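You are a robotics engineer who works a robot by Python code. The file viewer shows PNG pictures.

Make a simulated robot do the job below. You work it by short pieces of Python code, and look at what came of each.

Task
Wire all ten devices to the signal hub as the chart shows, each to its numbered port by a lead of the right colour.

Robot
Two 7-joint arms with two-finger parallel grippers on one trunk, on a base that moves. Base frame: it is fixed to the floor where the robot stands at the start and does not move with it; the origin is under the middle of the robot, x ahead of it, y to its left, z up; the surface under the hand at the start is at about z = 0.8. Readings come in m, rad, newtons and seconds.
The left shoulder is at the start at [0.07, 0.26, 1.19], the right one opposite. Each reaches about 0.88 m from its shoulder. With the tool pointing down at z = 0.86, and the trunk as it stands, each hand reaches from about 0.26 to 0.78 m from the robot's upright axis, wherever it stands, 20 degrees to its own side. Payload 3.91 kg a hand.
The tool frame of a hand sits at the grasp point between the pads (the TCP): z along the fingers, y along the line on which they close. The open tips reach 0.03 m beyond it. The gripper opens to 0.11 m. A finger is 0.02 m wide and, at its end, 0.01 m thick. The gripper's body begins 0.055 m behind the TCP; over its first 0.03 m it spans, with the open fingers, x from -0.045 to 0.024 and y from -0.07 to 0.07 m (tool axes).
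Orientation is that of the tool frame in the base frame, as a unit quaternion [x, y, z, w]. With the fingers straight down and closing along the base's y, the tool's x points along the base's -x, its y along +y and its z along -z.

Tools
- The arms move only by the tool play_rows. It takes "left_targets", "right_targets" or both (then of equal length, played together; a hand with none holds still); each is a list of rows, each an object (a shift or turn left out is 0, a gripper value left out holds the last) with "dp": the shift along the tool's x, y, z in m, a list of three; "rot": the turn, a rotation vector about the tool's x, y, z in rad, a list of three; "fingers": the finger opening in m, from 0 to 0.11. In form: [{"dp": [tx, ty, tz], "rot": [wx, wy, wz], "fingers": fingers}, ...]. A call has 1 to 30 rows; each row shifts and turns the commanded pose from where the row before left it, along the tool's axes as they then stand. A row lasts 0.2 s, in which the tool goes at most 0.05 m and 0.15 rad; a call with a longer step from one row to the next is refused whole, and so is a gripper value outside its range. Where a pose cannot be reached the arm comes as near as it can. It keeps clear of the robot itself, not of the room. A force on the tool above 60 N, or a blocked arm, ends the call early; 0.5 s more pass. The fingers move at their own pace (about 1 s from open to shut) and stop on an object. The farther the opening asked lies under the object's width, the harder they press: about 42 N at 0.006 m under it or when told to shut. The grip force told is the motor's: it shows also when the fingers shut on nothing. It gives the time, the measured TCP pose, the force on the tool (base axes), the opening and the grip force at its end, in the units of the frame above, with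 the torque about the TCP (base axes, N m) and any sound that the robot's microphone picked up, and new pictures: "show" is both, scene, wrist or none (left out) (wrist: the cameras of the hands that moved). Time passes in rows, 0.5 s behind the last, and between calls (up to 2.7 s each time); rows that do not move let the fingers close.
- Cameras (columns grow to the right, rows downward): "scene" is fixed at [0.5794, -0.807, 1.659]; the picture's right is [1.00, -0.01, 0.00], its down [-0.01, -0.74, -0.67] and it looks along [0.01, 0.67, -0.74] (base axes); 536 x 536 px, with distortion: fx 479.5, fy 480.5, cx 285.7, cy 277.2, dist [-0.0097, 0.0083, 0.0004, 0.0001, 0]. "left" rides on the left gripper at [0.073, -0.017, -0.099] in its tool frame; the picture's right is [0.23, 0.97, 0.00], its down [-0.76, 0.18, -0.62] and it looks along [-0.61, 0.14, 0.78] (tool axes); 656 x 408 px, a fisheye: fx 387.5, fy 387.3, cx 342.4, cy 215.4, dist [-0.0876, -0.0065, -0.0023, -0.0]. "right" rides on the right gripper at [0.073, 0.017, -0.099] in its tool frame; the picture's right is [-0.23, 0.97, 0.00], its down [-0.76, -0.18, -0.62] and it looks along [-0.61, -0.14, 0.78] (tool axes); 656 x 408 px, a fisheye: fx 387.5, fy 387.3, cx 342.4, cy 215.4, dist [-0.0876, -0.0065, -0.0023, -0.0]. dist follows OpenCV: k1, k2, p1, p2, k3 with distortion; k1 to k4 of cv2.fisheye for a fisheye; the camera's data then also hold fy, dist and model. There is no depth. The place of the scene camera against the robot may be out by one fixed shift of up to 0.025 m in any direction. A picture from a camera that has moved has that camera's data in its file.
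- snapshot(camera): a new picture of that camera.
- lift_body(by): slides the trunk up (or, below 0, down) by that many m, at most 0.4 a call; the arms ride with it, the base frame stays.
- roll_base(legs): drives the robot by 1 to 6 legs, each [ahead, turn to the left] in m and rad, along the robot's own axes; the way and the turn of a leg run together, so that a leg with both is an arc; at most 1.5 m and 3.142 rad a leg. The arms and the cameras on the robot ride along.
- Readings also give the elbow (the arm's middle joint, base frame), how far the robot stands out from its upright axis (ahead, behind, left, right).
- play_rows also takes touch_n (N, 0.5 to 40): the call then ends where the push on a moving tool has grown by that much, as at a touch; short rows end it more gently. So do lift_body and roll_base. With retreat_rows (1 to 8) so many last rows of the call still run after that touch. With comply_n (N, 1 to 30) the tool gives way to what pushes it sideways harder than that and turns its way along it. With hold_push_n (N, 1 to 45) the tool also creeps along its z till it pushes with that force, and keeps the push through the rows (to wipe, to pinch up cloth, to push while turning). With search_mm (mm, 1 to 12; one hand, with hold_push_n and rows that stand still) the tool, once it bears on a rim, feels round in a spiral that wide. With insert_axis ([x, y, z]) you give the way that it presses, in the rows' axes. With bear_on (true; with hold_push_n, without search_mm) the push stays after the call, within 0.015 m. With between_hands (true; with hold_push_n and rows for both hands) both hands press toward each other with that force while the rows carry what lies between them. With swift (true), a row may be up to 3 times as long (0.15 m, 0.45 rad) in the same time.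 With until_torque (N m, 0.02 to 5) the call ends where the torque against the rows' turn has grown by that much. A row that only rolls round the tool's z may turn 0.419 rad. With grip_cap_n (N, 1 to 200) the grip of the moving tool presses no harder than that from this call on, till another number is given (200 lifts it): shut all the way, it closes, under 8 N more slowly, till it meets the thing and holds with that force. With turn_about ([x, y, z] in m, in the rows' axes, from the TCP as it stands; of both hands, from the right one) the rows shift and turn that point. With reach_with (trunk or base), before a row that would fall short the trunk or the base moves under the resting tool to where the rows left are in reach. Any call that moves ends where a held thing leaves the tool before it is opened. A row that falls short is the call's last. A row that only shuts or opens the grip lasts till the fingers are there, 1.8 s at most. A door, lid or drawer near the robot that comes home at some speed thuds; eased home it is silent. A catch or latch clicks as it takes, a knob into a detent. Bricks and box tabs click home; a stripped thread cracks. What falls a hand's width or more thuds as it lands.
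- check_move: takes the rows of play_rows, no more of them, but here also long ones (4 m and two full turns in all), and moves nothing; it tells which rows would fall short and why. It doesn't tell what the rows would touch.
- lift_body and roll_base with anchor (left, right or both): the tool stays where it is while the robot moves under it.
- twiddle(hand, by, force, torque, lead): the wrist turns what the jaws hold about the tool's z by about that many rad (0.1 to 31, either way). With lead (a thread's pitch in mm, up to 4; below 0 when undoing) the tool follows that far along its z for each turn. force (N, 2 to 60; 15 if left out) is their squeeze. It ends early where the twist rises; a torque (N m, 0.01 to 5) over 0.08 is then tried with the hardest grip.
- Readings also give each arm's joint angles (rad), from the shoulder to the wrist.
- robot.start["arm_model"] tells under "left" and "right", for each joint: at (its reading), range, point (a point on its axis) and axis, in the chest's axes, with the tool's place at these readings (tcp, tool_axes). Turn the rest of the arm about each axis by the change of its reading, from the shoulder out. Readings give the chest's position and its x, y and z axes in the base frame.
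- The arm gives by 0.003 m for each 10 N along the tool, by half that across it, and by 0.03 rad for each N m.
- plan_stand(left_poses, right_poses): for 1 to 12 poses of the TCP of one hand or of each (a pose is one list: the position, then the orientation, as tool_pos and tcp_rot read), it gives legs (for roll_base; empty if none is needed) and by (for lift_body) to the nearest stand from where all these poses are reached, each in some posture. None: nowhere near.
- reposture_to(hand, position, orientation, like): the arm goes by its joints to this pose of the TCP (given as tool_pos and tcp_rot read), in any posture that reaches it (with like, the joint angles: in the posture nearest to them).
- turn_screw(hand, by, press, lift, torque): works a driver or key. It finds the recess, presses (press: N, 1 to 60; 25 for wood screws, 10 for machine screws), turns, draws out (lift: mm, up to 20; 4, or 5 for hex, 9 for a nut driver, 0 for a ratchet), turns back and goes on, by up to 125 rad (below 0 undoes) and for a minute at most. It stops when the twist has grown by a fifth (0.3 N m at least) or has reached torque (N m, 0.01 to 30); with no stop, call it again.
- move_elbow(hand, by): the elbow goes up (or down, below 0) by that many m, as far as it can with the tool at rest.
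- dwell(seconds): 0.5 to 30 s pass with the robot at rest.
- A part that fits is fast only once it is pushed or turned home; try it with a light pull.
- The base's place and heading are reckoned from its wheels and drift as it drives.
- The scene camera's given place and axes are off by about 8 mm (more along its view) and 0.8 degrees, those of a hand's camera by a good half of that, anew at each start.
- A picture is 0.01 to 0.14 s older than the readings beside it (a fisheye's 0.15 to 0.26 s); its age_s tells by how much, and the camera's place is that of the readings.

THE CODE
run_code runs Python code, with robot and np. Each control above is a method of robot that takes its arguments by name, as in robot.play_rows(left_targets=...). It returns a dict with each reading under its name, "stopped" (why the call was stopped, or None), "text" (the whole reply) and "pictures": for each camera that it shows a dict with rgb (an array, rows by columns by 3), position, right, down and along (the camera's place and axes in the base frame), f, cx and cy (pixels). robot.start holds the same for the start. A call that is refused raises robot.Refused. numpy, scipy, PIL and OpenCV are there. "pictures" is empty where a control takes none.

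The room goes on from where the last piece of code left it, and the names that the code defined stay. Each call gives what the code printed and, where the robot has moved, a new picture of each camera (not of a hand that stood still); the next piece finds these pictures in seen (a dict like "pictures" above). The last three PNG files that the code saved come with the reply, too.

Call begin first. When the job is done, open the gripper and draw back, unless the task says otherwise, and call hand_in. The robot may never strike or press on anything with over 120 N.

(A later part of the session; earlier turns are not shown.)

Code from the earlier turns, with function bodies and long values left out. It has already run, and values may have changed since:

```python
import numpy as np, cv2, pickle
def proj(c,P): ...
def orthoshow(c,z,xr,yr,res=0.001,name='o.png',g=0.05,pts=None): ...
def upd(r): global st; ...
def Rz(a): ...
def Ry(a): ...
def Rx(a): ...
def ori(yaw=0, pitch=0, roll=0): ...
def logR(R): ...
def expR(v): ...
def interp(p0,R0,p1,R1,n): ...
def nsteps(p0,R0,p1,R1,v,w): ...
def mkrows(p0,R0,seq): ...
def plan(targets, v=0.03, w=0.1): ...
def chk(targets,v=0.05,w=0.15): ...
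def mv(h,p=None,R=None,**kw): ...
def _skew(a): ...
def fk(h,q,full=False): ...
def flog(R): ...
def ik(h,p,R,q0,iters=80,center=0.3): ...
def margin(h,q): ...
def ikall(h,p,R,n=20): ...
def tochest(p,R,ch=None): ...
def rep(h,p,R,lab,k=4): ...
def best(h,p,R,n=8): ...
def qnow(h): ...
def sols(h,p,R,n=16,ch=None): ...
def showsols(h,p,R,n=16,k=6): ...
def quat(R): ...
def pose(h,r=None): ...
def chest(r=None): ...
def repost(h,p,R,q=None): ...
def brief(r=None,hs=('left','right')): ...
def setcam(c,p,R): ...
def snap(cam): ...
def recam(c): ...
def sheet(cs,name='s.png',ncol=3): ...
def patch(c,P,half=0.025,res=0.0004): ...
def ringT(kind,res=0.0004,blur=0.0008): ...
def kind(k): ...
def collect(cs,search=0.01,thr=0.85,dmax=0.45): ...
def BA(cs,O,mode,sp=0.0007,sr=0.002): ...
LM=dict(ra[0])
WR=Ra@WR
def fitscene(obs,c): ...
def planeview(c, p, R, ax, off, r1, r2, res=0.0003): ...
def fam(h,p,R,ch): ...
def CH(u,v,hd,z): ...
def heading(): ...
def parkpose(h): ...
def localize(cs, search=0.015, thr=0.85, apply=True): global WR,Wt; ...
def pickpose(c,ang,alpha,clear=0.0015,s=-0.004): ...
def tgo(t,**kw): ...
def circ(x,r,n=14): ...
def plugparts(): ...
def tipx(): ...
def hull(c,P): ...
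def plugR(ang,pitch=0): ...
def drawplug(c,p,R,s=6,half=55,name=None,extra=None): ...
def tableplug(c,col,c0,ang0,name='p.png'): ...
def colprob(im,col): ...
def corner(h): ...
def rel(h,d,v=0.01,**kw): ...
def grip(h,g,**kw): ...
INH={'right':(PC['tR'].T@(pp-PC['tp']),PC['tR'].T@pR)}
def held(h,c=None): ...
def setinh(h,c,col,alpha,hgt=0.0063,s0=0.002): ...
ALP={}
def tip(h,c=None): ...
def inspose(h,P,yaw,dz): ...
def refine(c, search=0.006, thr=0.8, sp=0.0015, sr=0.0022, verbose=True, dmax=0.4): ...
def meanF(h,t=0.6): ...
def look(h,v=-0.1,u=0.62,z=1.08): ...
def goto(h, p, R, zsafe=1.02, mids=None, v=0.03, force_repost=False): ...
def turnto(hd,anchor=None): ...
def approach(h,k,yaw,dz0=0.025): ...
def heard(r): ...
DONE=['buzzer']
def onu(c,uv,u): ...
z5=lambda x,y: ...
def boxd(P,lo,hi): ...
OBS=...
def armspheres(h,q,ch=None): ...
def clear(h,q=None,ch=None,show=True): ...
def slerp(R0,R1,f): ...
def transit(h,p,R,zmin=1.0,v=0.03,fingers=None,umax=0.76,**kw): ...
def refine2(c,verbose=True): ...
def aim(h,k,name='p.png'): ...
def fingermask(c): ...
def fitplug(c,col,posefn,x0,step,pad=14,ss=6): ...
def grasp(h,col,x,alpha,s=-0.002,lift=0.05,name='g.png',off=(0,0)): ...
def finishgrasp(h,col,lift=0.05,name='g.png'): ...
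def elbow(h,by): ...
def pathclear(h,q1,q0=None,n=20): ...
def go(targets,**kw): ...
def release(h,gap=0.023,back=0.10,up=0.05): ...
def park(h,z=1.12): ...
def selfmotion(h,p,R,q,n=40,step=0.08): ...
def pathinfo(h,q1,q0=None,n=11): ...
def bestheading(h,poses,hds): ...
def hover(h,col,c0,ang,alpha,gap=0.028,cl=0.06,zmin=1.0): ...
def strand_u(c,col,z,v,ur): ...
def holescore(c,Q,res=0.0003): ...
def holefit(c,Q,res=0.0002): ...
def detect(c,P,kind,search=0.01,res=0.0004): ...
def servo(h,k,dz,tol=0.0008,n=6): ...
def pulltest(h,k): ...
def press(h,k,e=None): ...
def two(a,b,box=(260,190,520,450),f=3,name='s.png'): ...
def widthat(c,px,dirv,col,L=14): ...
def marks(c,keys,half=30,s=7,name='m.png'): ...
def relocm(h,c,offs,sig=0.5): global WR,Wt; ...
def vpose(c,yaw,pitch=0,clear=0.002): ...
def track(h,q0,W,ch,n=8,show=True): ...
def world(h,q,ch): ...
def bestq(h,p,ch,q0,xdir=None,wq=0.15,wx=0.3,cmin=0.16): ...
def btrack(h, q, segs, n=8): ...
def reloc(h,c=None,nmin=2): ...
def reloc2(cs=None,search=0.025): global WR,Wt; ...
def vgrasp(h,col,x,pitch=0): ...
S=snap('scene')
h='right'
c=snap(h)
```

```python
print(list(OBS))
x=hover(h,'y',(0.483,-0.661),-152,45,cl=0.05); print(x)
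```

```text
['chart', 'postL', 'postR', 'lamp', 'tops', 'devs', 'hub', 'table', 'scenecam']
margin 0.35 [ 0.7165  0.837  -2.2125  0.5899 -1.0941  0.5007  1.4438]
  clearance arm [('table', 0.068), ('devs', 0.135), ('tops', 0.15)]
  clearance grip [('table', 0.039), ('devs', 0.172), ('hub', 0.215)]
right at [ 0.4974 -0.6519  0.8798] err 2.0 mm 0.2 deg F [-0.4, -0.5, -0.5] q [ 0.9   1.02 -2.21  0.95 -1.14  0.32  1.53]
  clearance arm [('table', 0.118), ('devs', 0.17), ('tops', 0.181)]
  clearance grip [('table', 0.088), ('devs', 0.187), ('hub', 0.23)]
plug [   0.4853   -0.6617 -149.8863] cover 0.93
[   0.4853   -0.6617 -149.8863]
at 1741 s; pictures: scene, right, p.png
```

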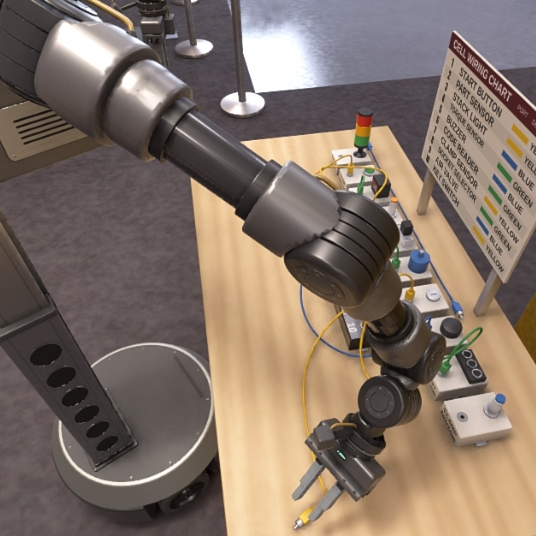

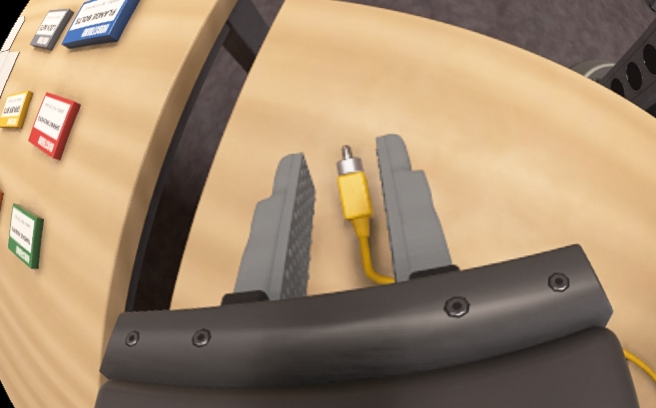

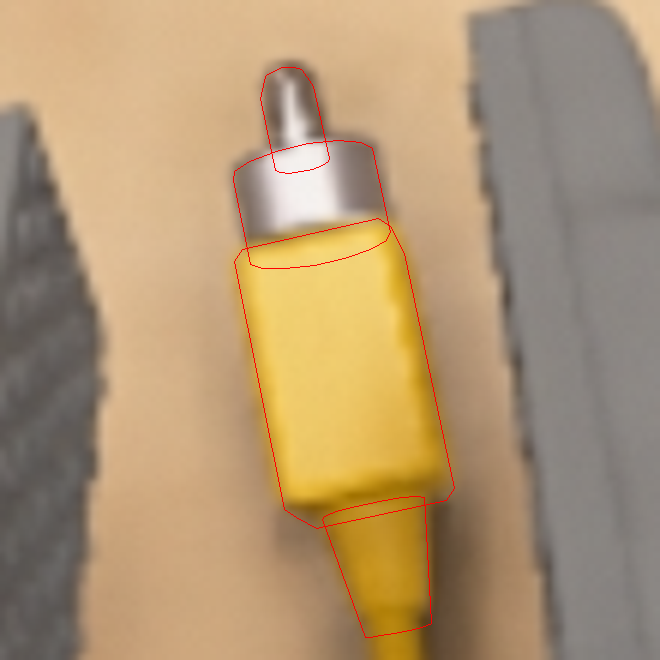

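```python
grasp(h,'y',x,45,lift=0.04); print(INH[h],ALP)
t={h:[(np.array([0.56,-0.62,0.94]),ori(32,-22)),(np.array([0.66,-0.58,1.0]),ori(30,5)),inspose(h,LM['clamp'],5,0.10)]}
print(chk(t))
b=(*chest()[0][:2],heading(),chest()[0][2])
btrack(h,qnow(h),[(b,pose(h))]+[(b,x) for x in t[h]])
```

```text
plug [   0.4849   -0.6607 -149.7584] cover 0.90
plug [   0.4858   -0.6598 -149.4207] cover 0.90
touch True corner height -0.2 mm F [-0.2, -0.2, 0.6]
right p [ 0.5017 -0.6507  0.8285] F [0.6 0.6 1. ] T [0.01, 0.01, -0.03] gap 0.0139 41.7 q [ 0.72  0.84 -2.2   0.62 -1.09  0.45  1.43]
in hand: s=4.5 mm cover 0.77
right p [ 0.4997 -0.6508  0.8676] F [ 0.3 -0.8  0. ] T [0.04, 0.03, -0.02] gap 0.0139 41.9 q [ 0.84  1.   -2.13  0.89 -1.17  0.28  1.47]
(array([-0.0024,  0.    ,  0.0287]), array([[ 0.7064,  0.    ,  0.7078],
       [ 0.    , -1.    ,  0.    ],
       [ 0.7078,  0.    , -0.7064]])) {'right': 45.05641026420297, 'left': 44.771996903527395}
every row is in reach
[ 0.0865 -0.1087 25.6954  1.4207] [ 0.56 -0.62  0.94] m 0.34 e 0.000 [ 1.18  1.37 -2.09  1.42 -1.05  0.04  1.53] cl [0.12 0.09] elbow [ 0.5  -0.6   1.37]
[ 0.0865 -0.1087 25.6954  1.4207] [ 0.66 -0.58  1.  ] m 0.43 e 0.000 [ 1.34  1.55 -1.96  1.54 -0.86  0.02  1.49] cl [0.2  0.19] elbow [ 0.45 -0.64  1.4 ]
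[ 0.0865 -0.1087 25.6954  1.4207] [ 0.77 -0.56  0.99] m 0.47 e 0.000 [ 1.07  1.48 -2.09  1.51  0.19 -0.28  1.87] cl [0.19 0.17] elbow [ 0.47 -0.63  1.38]
at 1750 s; pictures: scene, right, g.png
```

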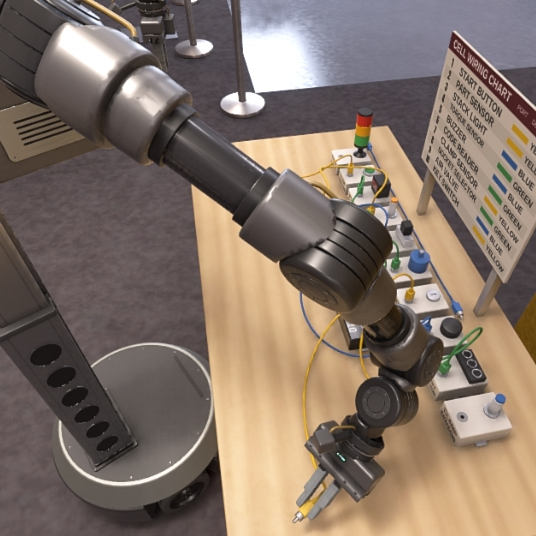

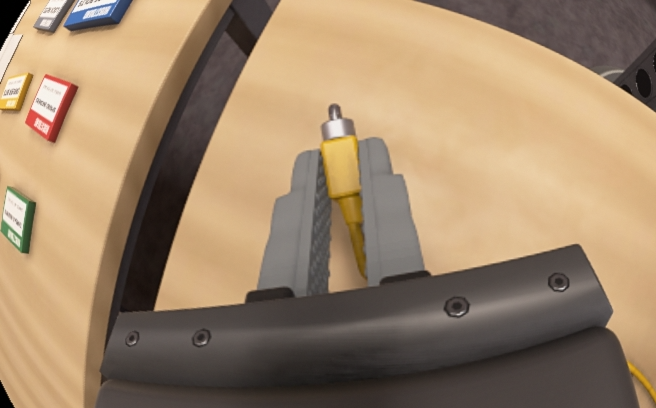

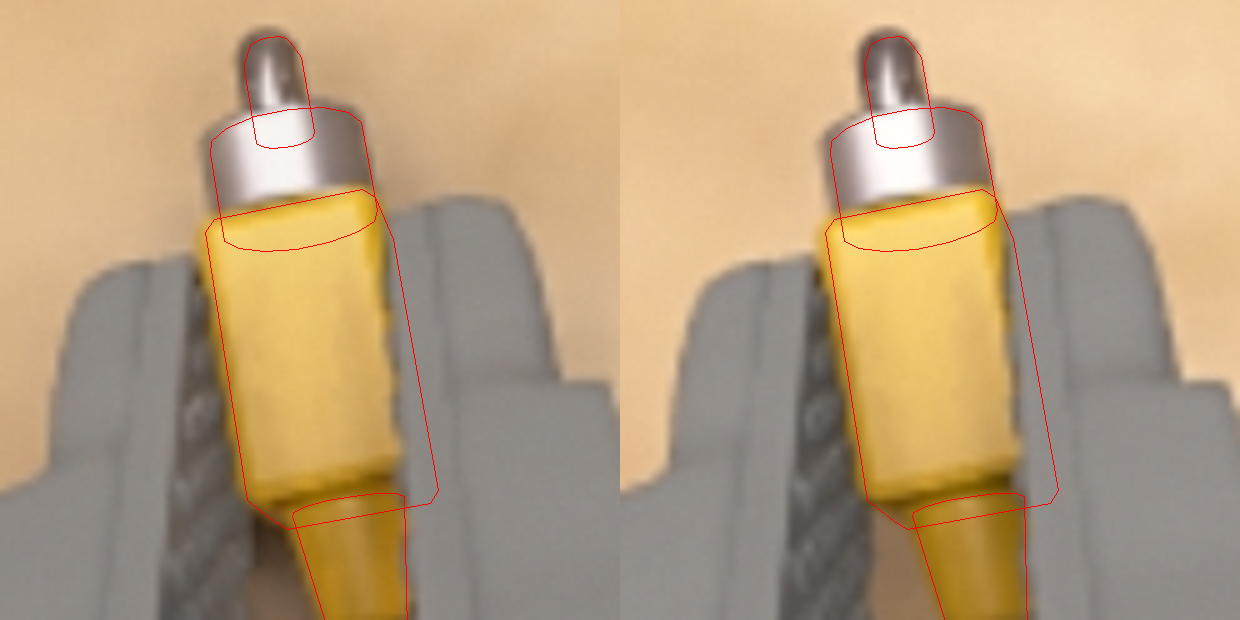

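```python
t1={h:[(np.array([0.56,-0.62,0.94]),ori(32,-18))]}
r=tgo(t1,v=0.02,w=0.08,touch_n=4); print(r['stopped'])
turnto(12,anchor=h); brief(hs=(h,))
t={h:[(np.array([0.66,-0.58,1.0]),ori(28,8)),inspose(h,LM['clamp'],5,0.10)]}
print(chk(t))
b=(*chest()[0][:2],heading(),chest()[0][2])
btrack(h,qnow(h),[(b,pose(h))]+[(b,x) for x in t[h]])
```

```text
right at [ 0.5636 -0.6203  0.9433] err 4.9 mm 0.2 deg F [-0.6, -1.2, -0.1] q [ 1.06  1.43 -1.92  1.45 -1.03  0.    1.5 ]
None
heading 12.0 chest [ 0.0872 -0.1086  1.4182] None
right p [ 0.5617 -0.621   0.9417] F [ 0.  -0.4 -0.2] T [-0.01, -0.02, 0.01] gap 0.0139 41.7 q [ 1.22  1.1  -1.91  1.3  -1.21 -0.03  1.46]
every row is in reach
[ 0.0872 -0.1086 11.9895  1.4182] [ 0.66 -0.58  1.  ] m 0.33 e 0.000 [ 1.44  1.21 -2.    1.44 -0.88  0.03  1.54] cl [0.2  0.19] elbow [ 0.43 -0.65  1.39]
[ 0.0872 -0.1086 11.9895  1.4182] [ 0.77 -0.56  0.99] m 0.58 e 0.000 [ 1.14  1.2  -1.91  1.42 -0.05 -0.28  1.79] cl [0.19 0.17] elbow [ 0.42 -0.65  1.34]
at 1757 s; pictures: scene, right, left
```

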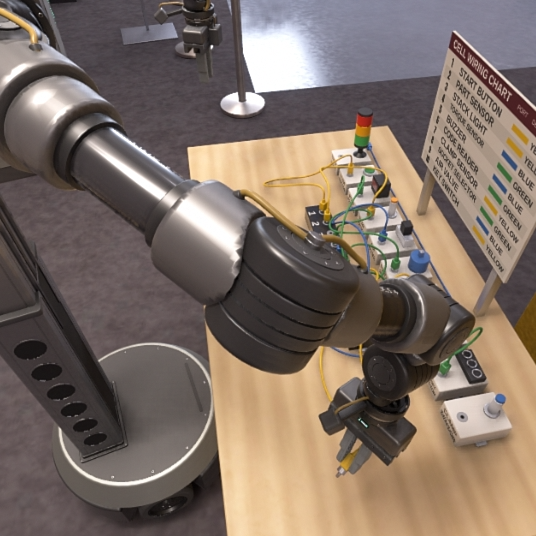

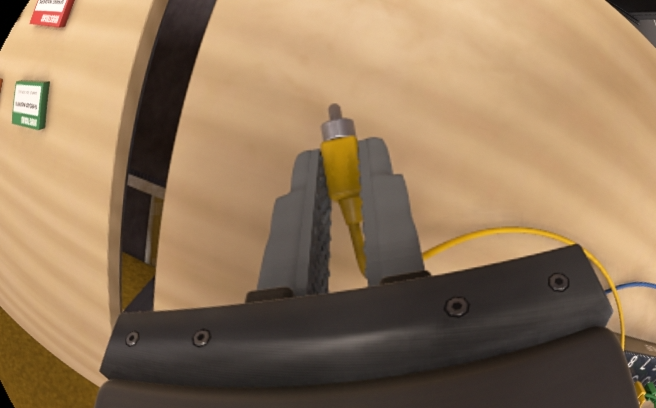

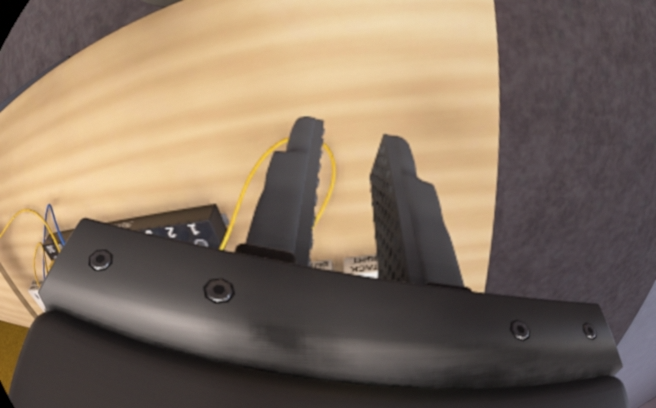

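```python
r=tgo(t,v=0.02,w=0.08,touch_n=4); print(r['stopped']); clear(h)
r=tgo({h:[inspose(h,LM['clamp'],5,0.045)]},v=0.012,w=0.08,touch_n=3); print(r['stopped'])
c=snap(h); marks(c,['clamp'],half=50,s=6,name='m.png'); print(proj(c,[LM['clamp']]))
```

```text
right at [ 0.7671 -0.5636  0.9879] err 1.1 mm 0.4 deg F [0.6, 0.1, -0.6] q [ 0.96  1.2  -1.64  1.41 -0.12 -0.29  1.7 ]
None
  clearance arm [('tops', 0.187), ('devs', 0.199), ('table', 0.225)]
  clearance grip [('tops', 0.167), ('devs', 0.177), ('table', 0.18)]
right at [ 0.7666 -0.5671  0.9343] err 2.7 mm 0.4 deg F [0.6, -0.7, 0.0] q [ 0.88  1.1  -1.69  1.24  0.   -0.22  1.72]
None
[[324.7032  23.0939]]
at 1770 s; pictures: scene, right, m.png
```

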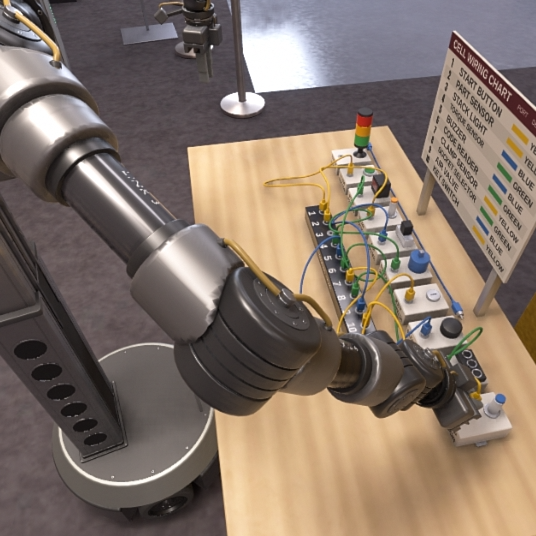

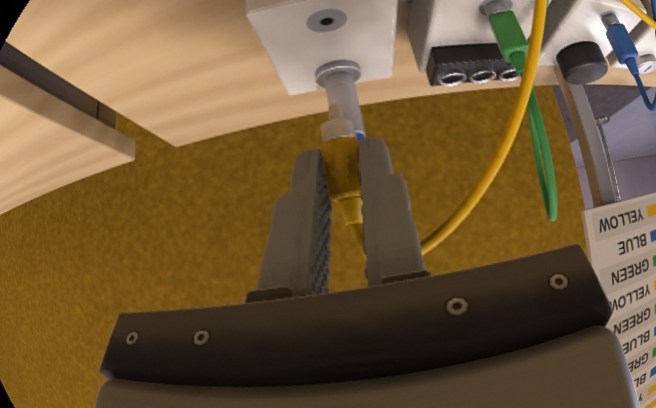

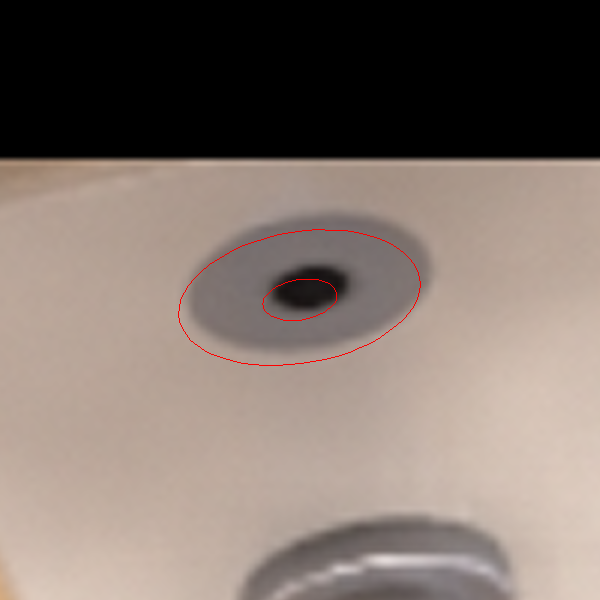

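```python
relocm(h,c,{'clamp':(1.7,-2.8)})
e,c=approach(h,'clamp',5); brief(hs=(h,))
```

```text
hand shift [ 1.9 -1.   0. ] yaw 0.01 px 0.01 arm [ 0.1 -0.1  0.1 -0.  -0.1 -0. ]
  socket-tip [  1.2   0.  -26.5] rings ['clamp'] corr [ 0.4 -2.   0.4] px 0.02 tilt 0.3
  socket-tip [-0.2 -2.4 -9. ] rings ['clamp'] corr [-1.3 -0.9 -2.2] px 0.01 tilt 0.2
  socket-tip [-1.6 -0.1 -6.6] rings ['clamp'] corr [-0.4 -0.4 -0.4] px 0.00 tilt 0.2
  socket-tip [ 0.3  0.8 -6.1] rings ['clamp'] corr [-0.8 -1.  -1.1] px 0.00 tilt 0.2
  socket-tip [-0.2 -0.5 -5. ] rings ['clamp'] corr [-0.8 -1.5 -1. ] px 0.00 tilt 0.2
right p [ 0.7691 -0.5628  0.8943] F [-0.5  0.6  0.2] T [0.03, 0.0, 0.02] gap 0.0139 41.9 q [ 0.8   1.01 -1.68  1.1   0.06 -0.17  1.71]
at 1776 s; pictures: scene, right, p.png
```

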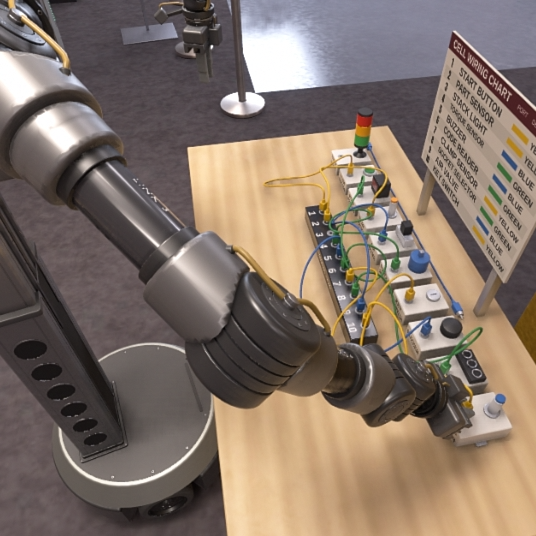

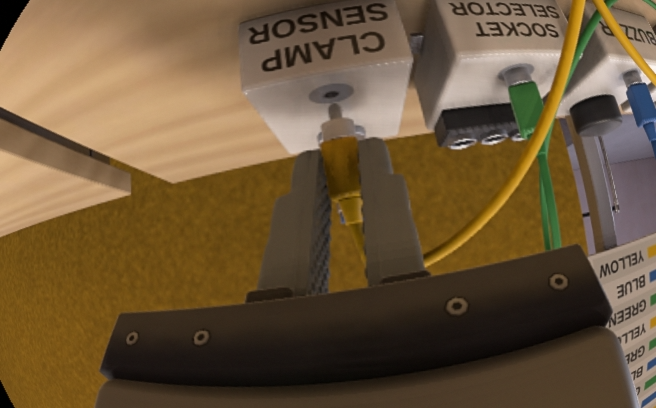

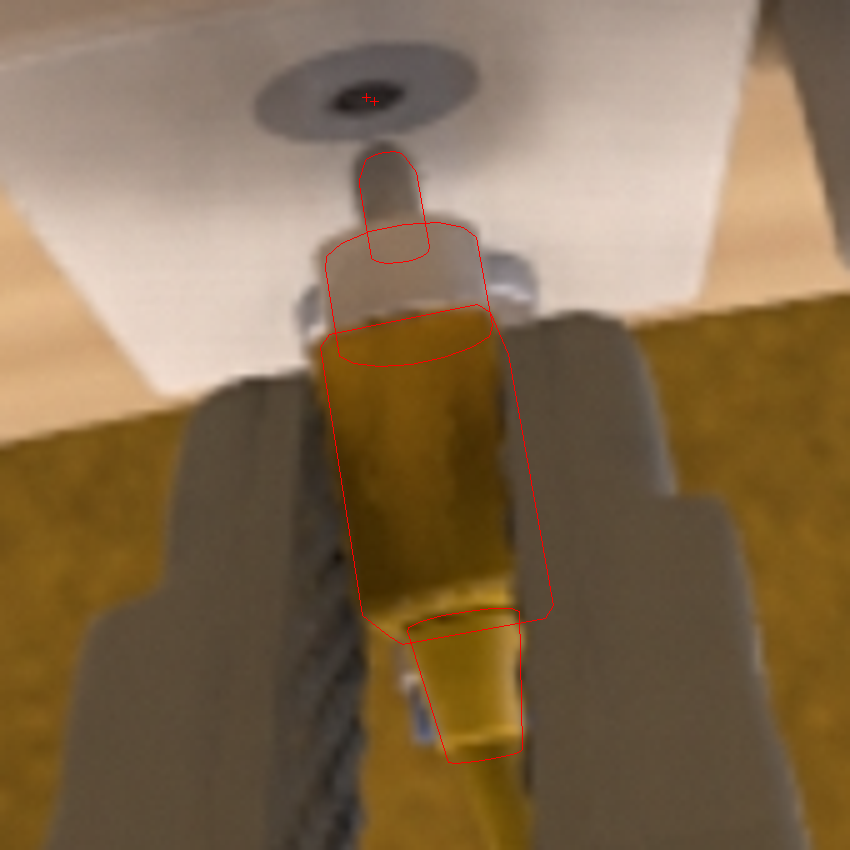

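```python
press(h,'clamp',e)
```

```text
joint margin 0.89
no rings
  socket-tip [-0.8  0.1  1.5] rings ['clamp'] corr [-0.6 -0.4 -0.8] px 0.01 tilt 0.4
touch F [-0.8  1.2  2.9] []
Traceback (most recent call last):
  File "code222", line 1, in <module>
    press(h,'clamp',e)
    ~~~~~^^^^^^^^^^^^^
  File "code107", line 21, in press
    drawplug(c,*held(h,c),s=5,half=85,name='p.png'); raise RuntimeError('not in the hole')
                                                     ^^^^^^^^^^^^^^^^^^^^^^^^^^^^^^^^^^^^^
RuntimeError: not in the hole
at 1778 s; pictures: scene, right, p.png
```

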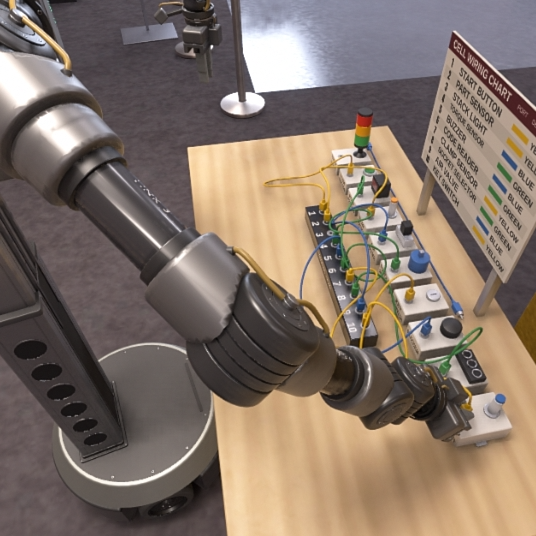

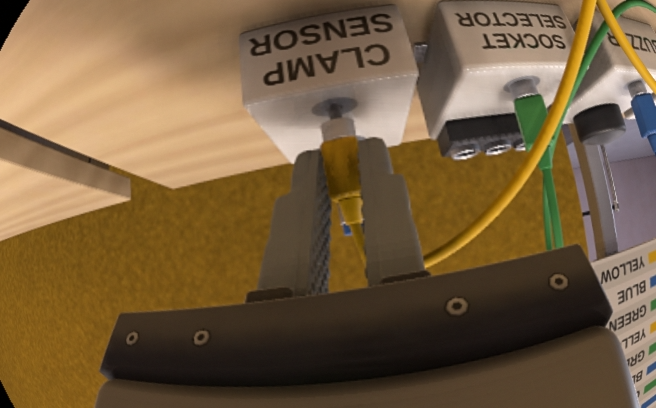

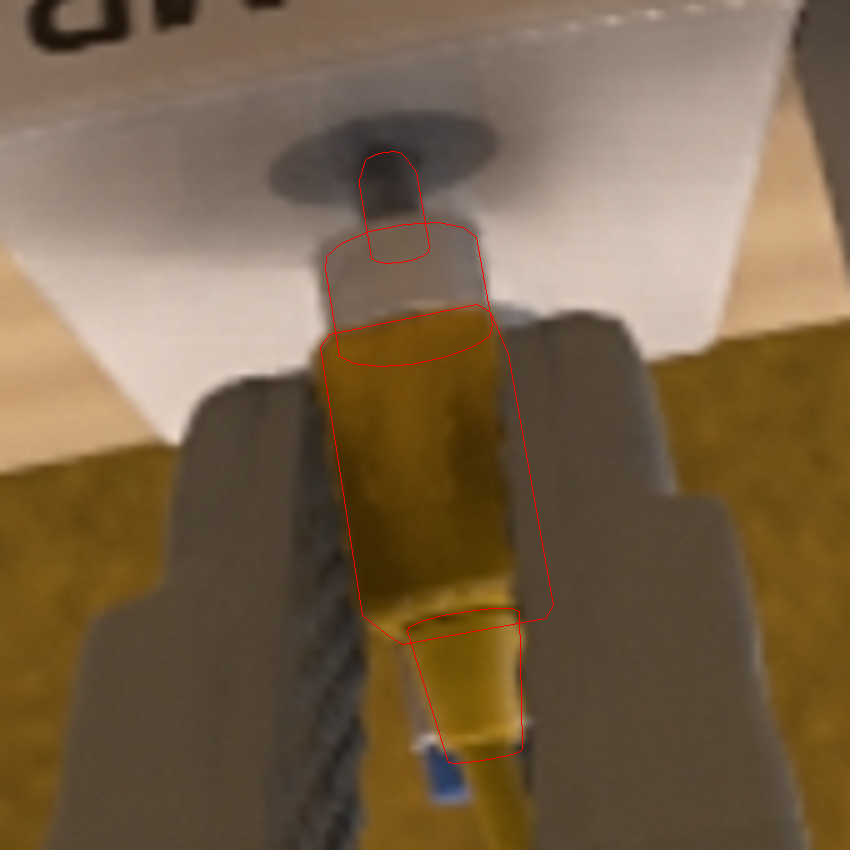

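```python
def push(h,k):
    r=upd(robot.play_rows(**{h+'_targets':[{}]*10},hold_push_n=15,insert_axis=[float(v) for v in INH[h][1][:,0]])); hd=heard(r)
    e,c=aim(h,k); print('push F',np.round(WR@r[h+'_force'],1),hd,r['stopped'])
    if not any('snap' in s for s in hd) or e[2]<0.0075: raise RuntimeError('no snap')
    pulltest(h,k)
push(h,'clamp')
```

```text
socket-tip [-3.1  0.1  6.6] rings ['clamp'] corr [-0.5 -0.4 -0.8] px 0.01 tilt 1.3
push F [ 3.   2.8 10.9] [] None
Traceback (most recent call last):
  File "code223", line 6, in <module>
    push(h,'clamp')
    ~~~~^^^^^^^^^^^
  File "code223", line 4, in push
    if not any('snap' in s for s in hd) or e[2]<0.0075: raise RuntimeError('no snap')
                                                        ^^^^^^^^^^^^^^^^^^^^^^^^^^^^^
RuntimeError: no snap
at 1781 s; pictures: scene, right, p.png
```

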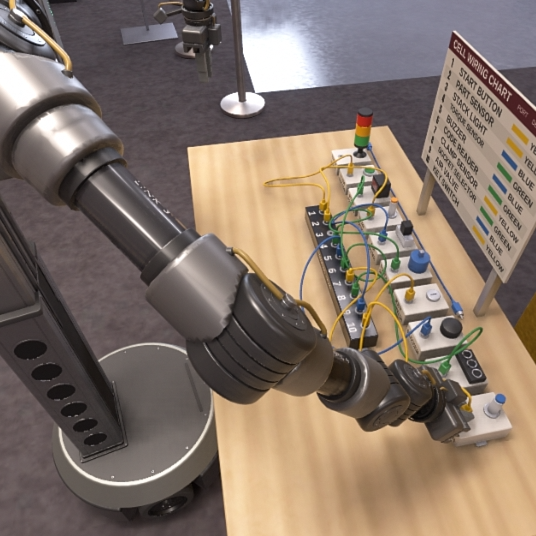

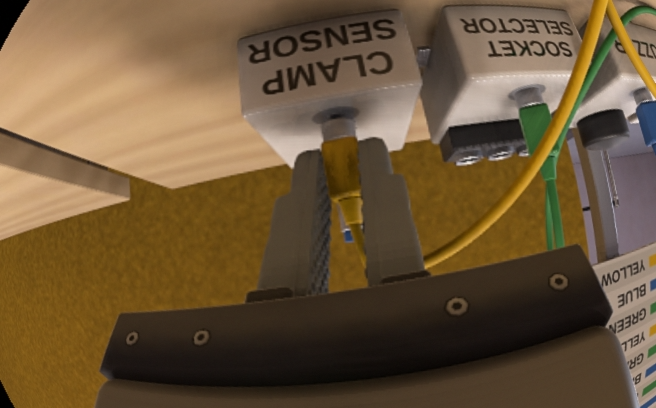

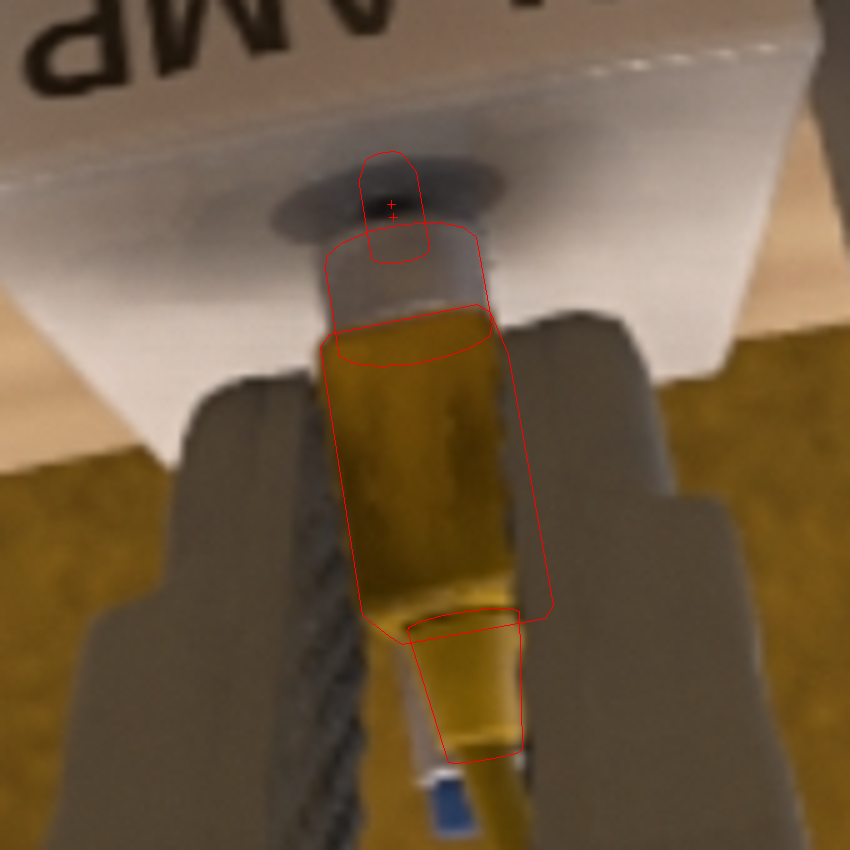

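```python
r=upd(robot.play_rows(**{h+'_targets':[{}]*14},hold_push_n=17,insert_axis=[float(v) for v in INH[h][1][:,0]])); hd=heard(r)
e,c=aim(h,'clamp'); print('push F',np.round(WR@r[h+'_force'],1),hd,r['stopped'])
```

```text
no rings
NO RINGS
  socket-tip [-3.8 -1.6 10.1] rings None corr [0. 0. 0.] px -1.00 tilt 1.5
push F [ 1.5  1.6 16.3] ['heard: snap'] None
at 1784 s; pictures: scene, right, p.png
```

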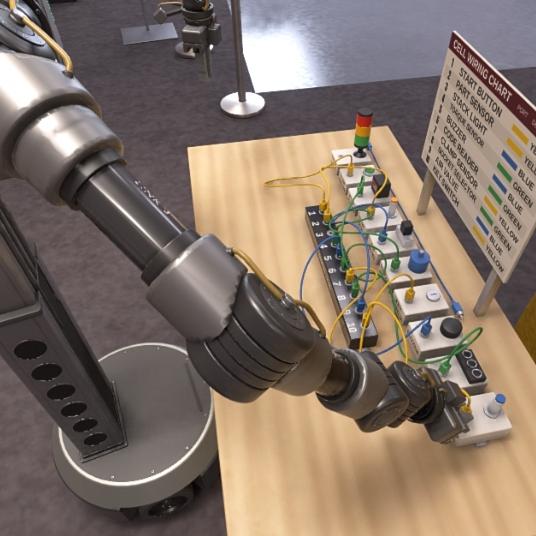

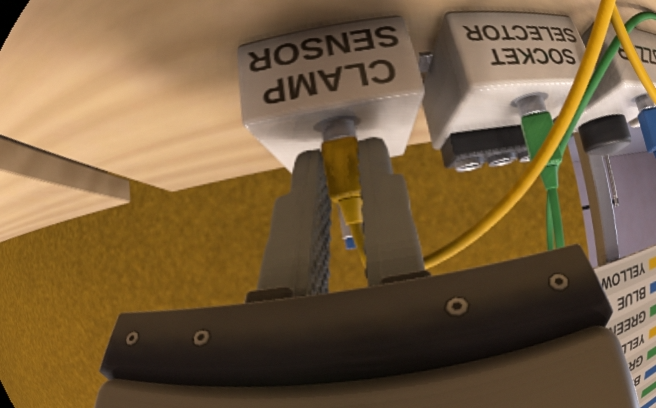

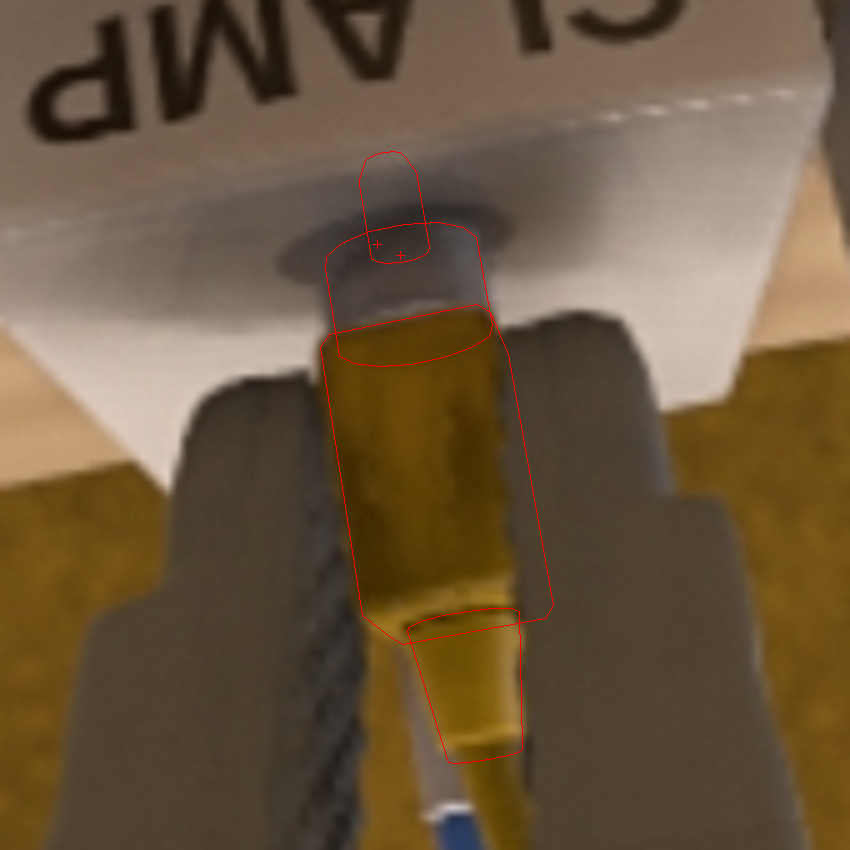

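```python
pulltest(h,'clamp'); brief(hs=(h,))
```

```text
pull F [ 2.7 -0.1 -3.4] rise 1.4 mm []
no rings
NO RINGS
  socket-tip [-3.5 -0.3  9.2] rings None corr [0. 0. 0.] px -1.00 tilt 0.2
right p [ 0.7715 -0.5644  0.8791] F [ 2.5 -0.1 -2.8] T [0.01, -0.1, -0.02] gap 0.0139 42.0 q [ 0.77  0.97 -1.65  1.01  0.08 -0.13  1.7 ]
at 1792 s; pictures: scene
```

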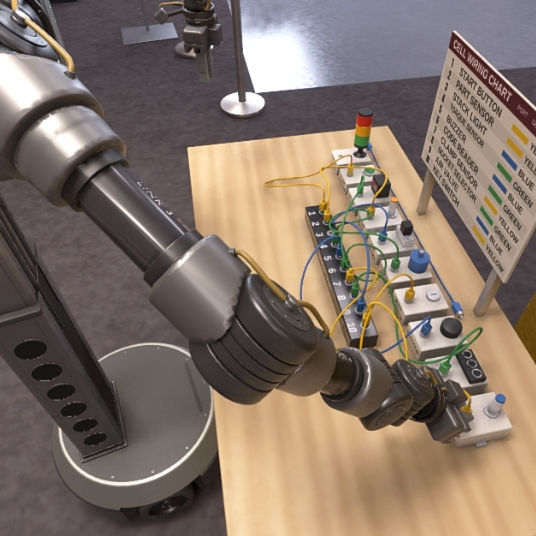

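```python
c2=snap(h)
A=cv2.resize(c['rgb'][85:185,280:400],None,fx=6,fy=6,interpolation=cv2.INTER_CUBIC); B=cv2.resize(c2['rgb'][85:185,280:400],None,fx=6,fy=6,interpolation=cv2.INTER_CUBIC)
sheet([A,B],'s.png',2)
```

```text
at 1792 s; pictures: s.png
```

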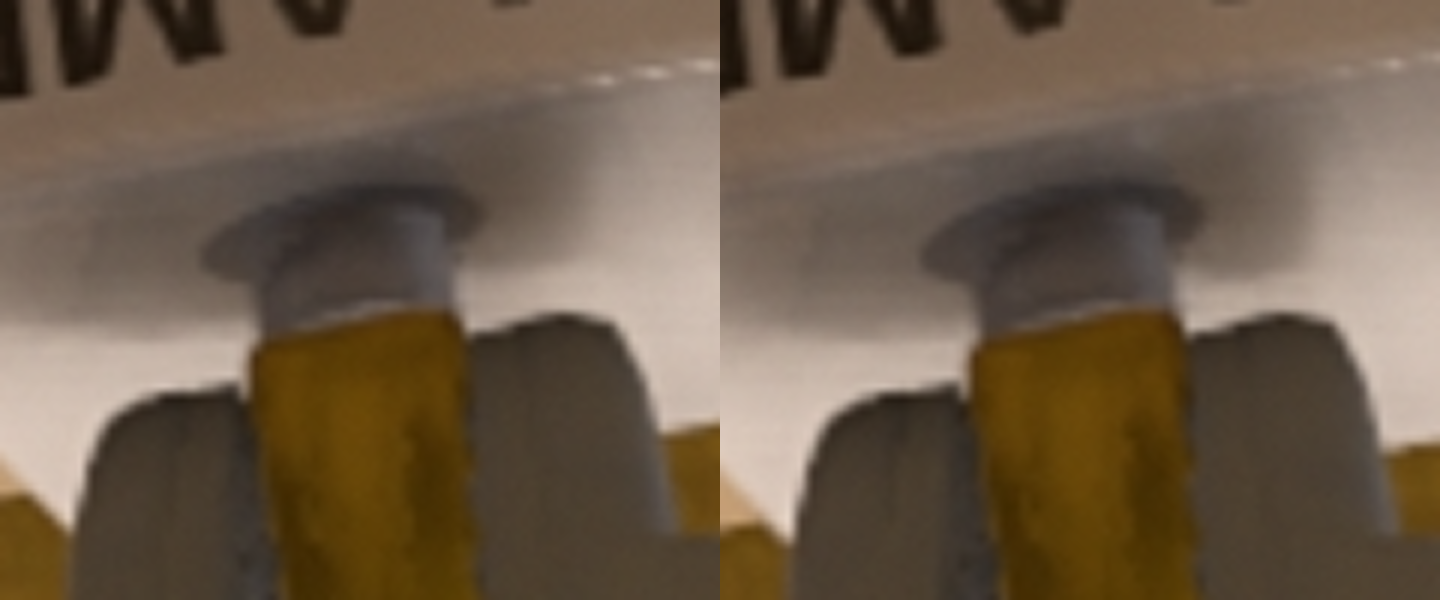

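```python
DONE.append('clamp')
release(h,gap=0.024)
```

```text
right p [ 0.7701 -0.5649  0.879 ] F [-0.2 -0.5  0.5] T [0.02, 0.02, -0.01] gap 0.0236 0.0 q [ 0.76  0.97 -1.65  1.02  0.08 -0.14  1.7 ]
right p [ 0.7178 -0.5702  1.0018] F [ 0.1 -0.2 -0.1] T [0.01, 0.01, -0.01] gap 0.0236 0.2 q [ 1.06  1.28 -1.6   1.52 -0.54 -0.26  1.8 ]
  clearance arm [('scenecam', 0.216), ('tops', 0.229), ('devs', 0.238)]
  clearance grip [('tops', 0.209), ('devs', 0.218), ('table', 0.23)]
at 1799 s; pictures: scene, right, s.png
```

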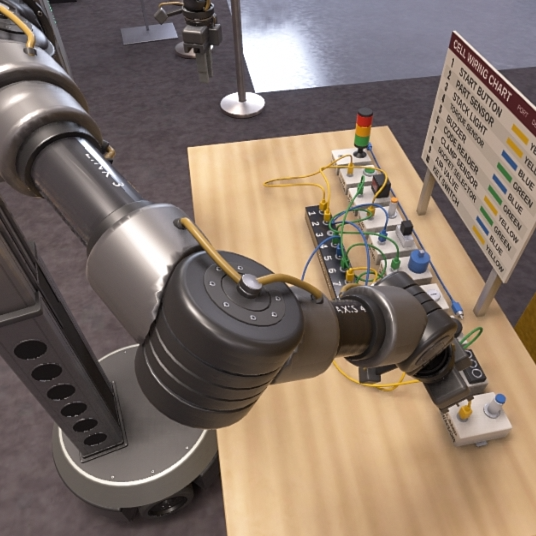

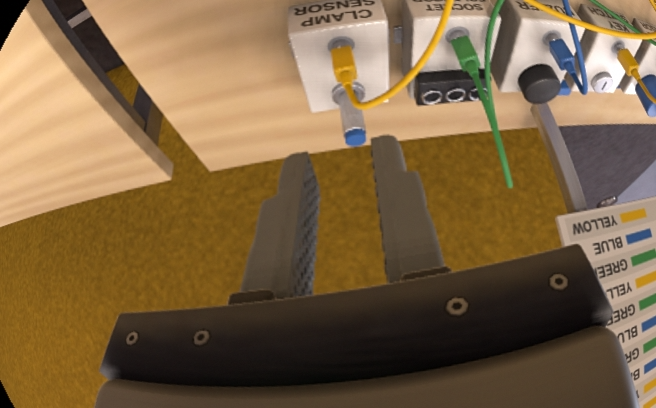

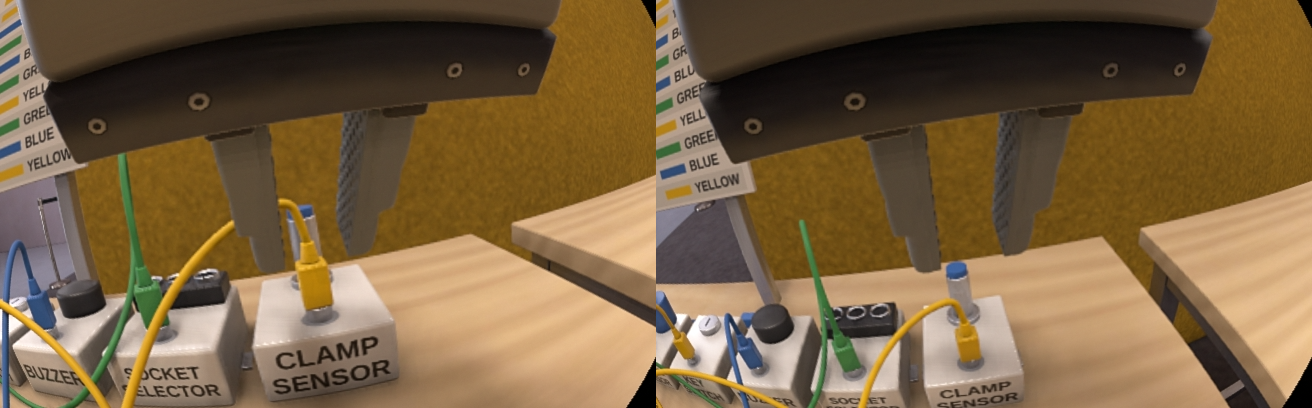

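```python
park('right')
turnto(0)
S=snap('scene'); orthoshow(S,0.807,(0.3,1.05),(-0.8,0.5),0.0008,'o.png'); brief(); print(chest()[0])
```

```text
park path clearance [0.2161 0.204 ] zmin 1.00
right p [ 0.56   -0.3156  1.1201] F [-0.   0.9  0.2] T [0.06, -0.01, -0.01] gap 0.0236 0.0 q [ 1.83  0.77 -2.12  2.2  -1.17 -0.06  2.33]
heading -0.2 chest [ 0.0877 -0.109   1.4221] None
left p [0.5102 0.1895 1.1203] F [-0.  -0.2 -0.1] T [0.03, 0.01, 0.0] gap 0.0207 0.0 q [ 1.83  0.76 -2.13  2.18 -1.16 -0.05  2.32]
right p [ 0.5055 -0.4091  1.1211] F [-0.5 -0.1  0.7] T [-0.02, 0.0, 0.02] gap 0.0236 0.1 q [ 1.83  0.77 -2.12  2.2  -1.17 -0.06  2.33]
[ 0.0877 -0.109   1.4221]
at 1803 s; pictures: scene, right, left, o.png
```

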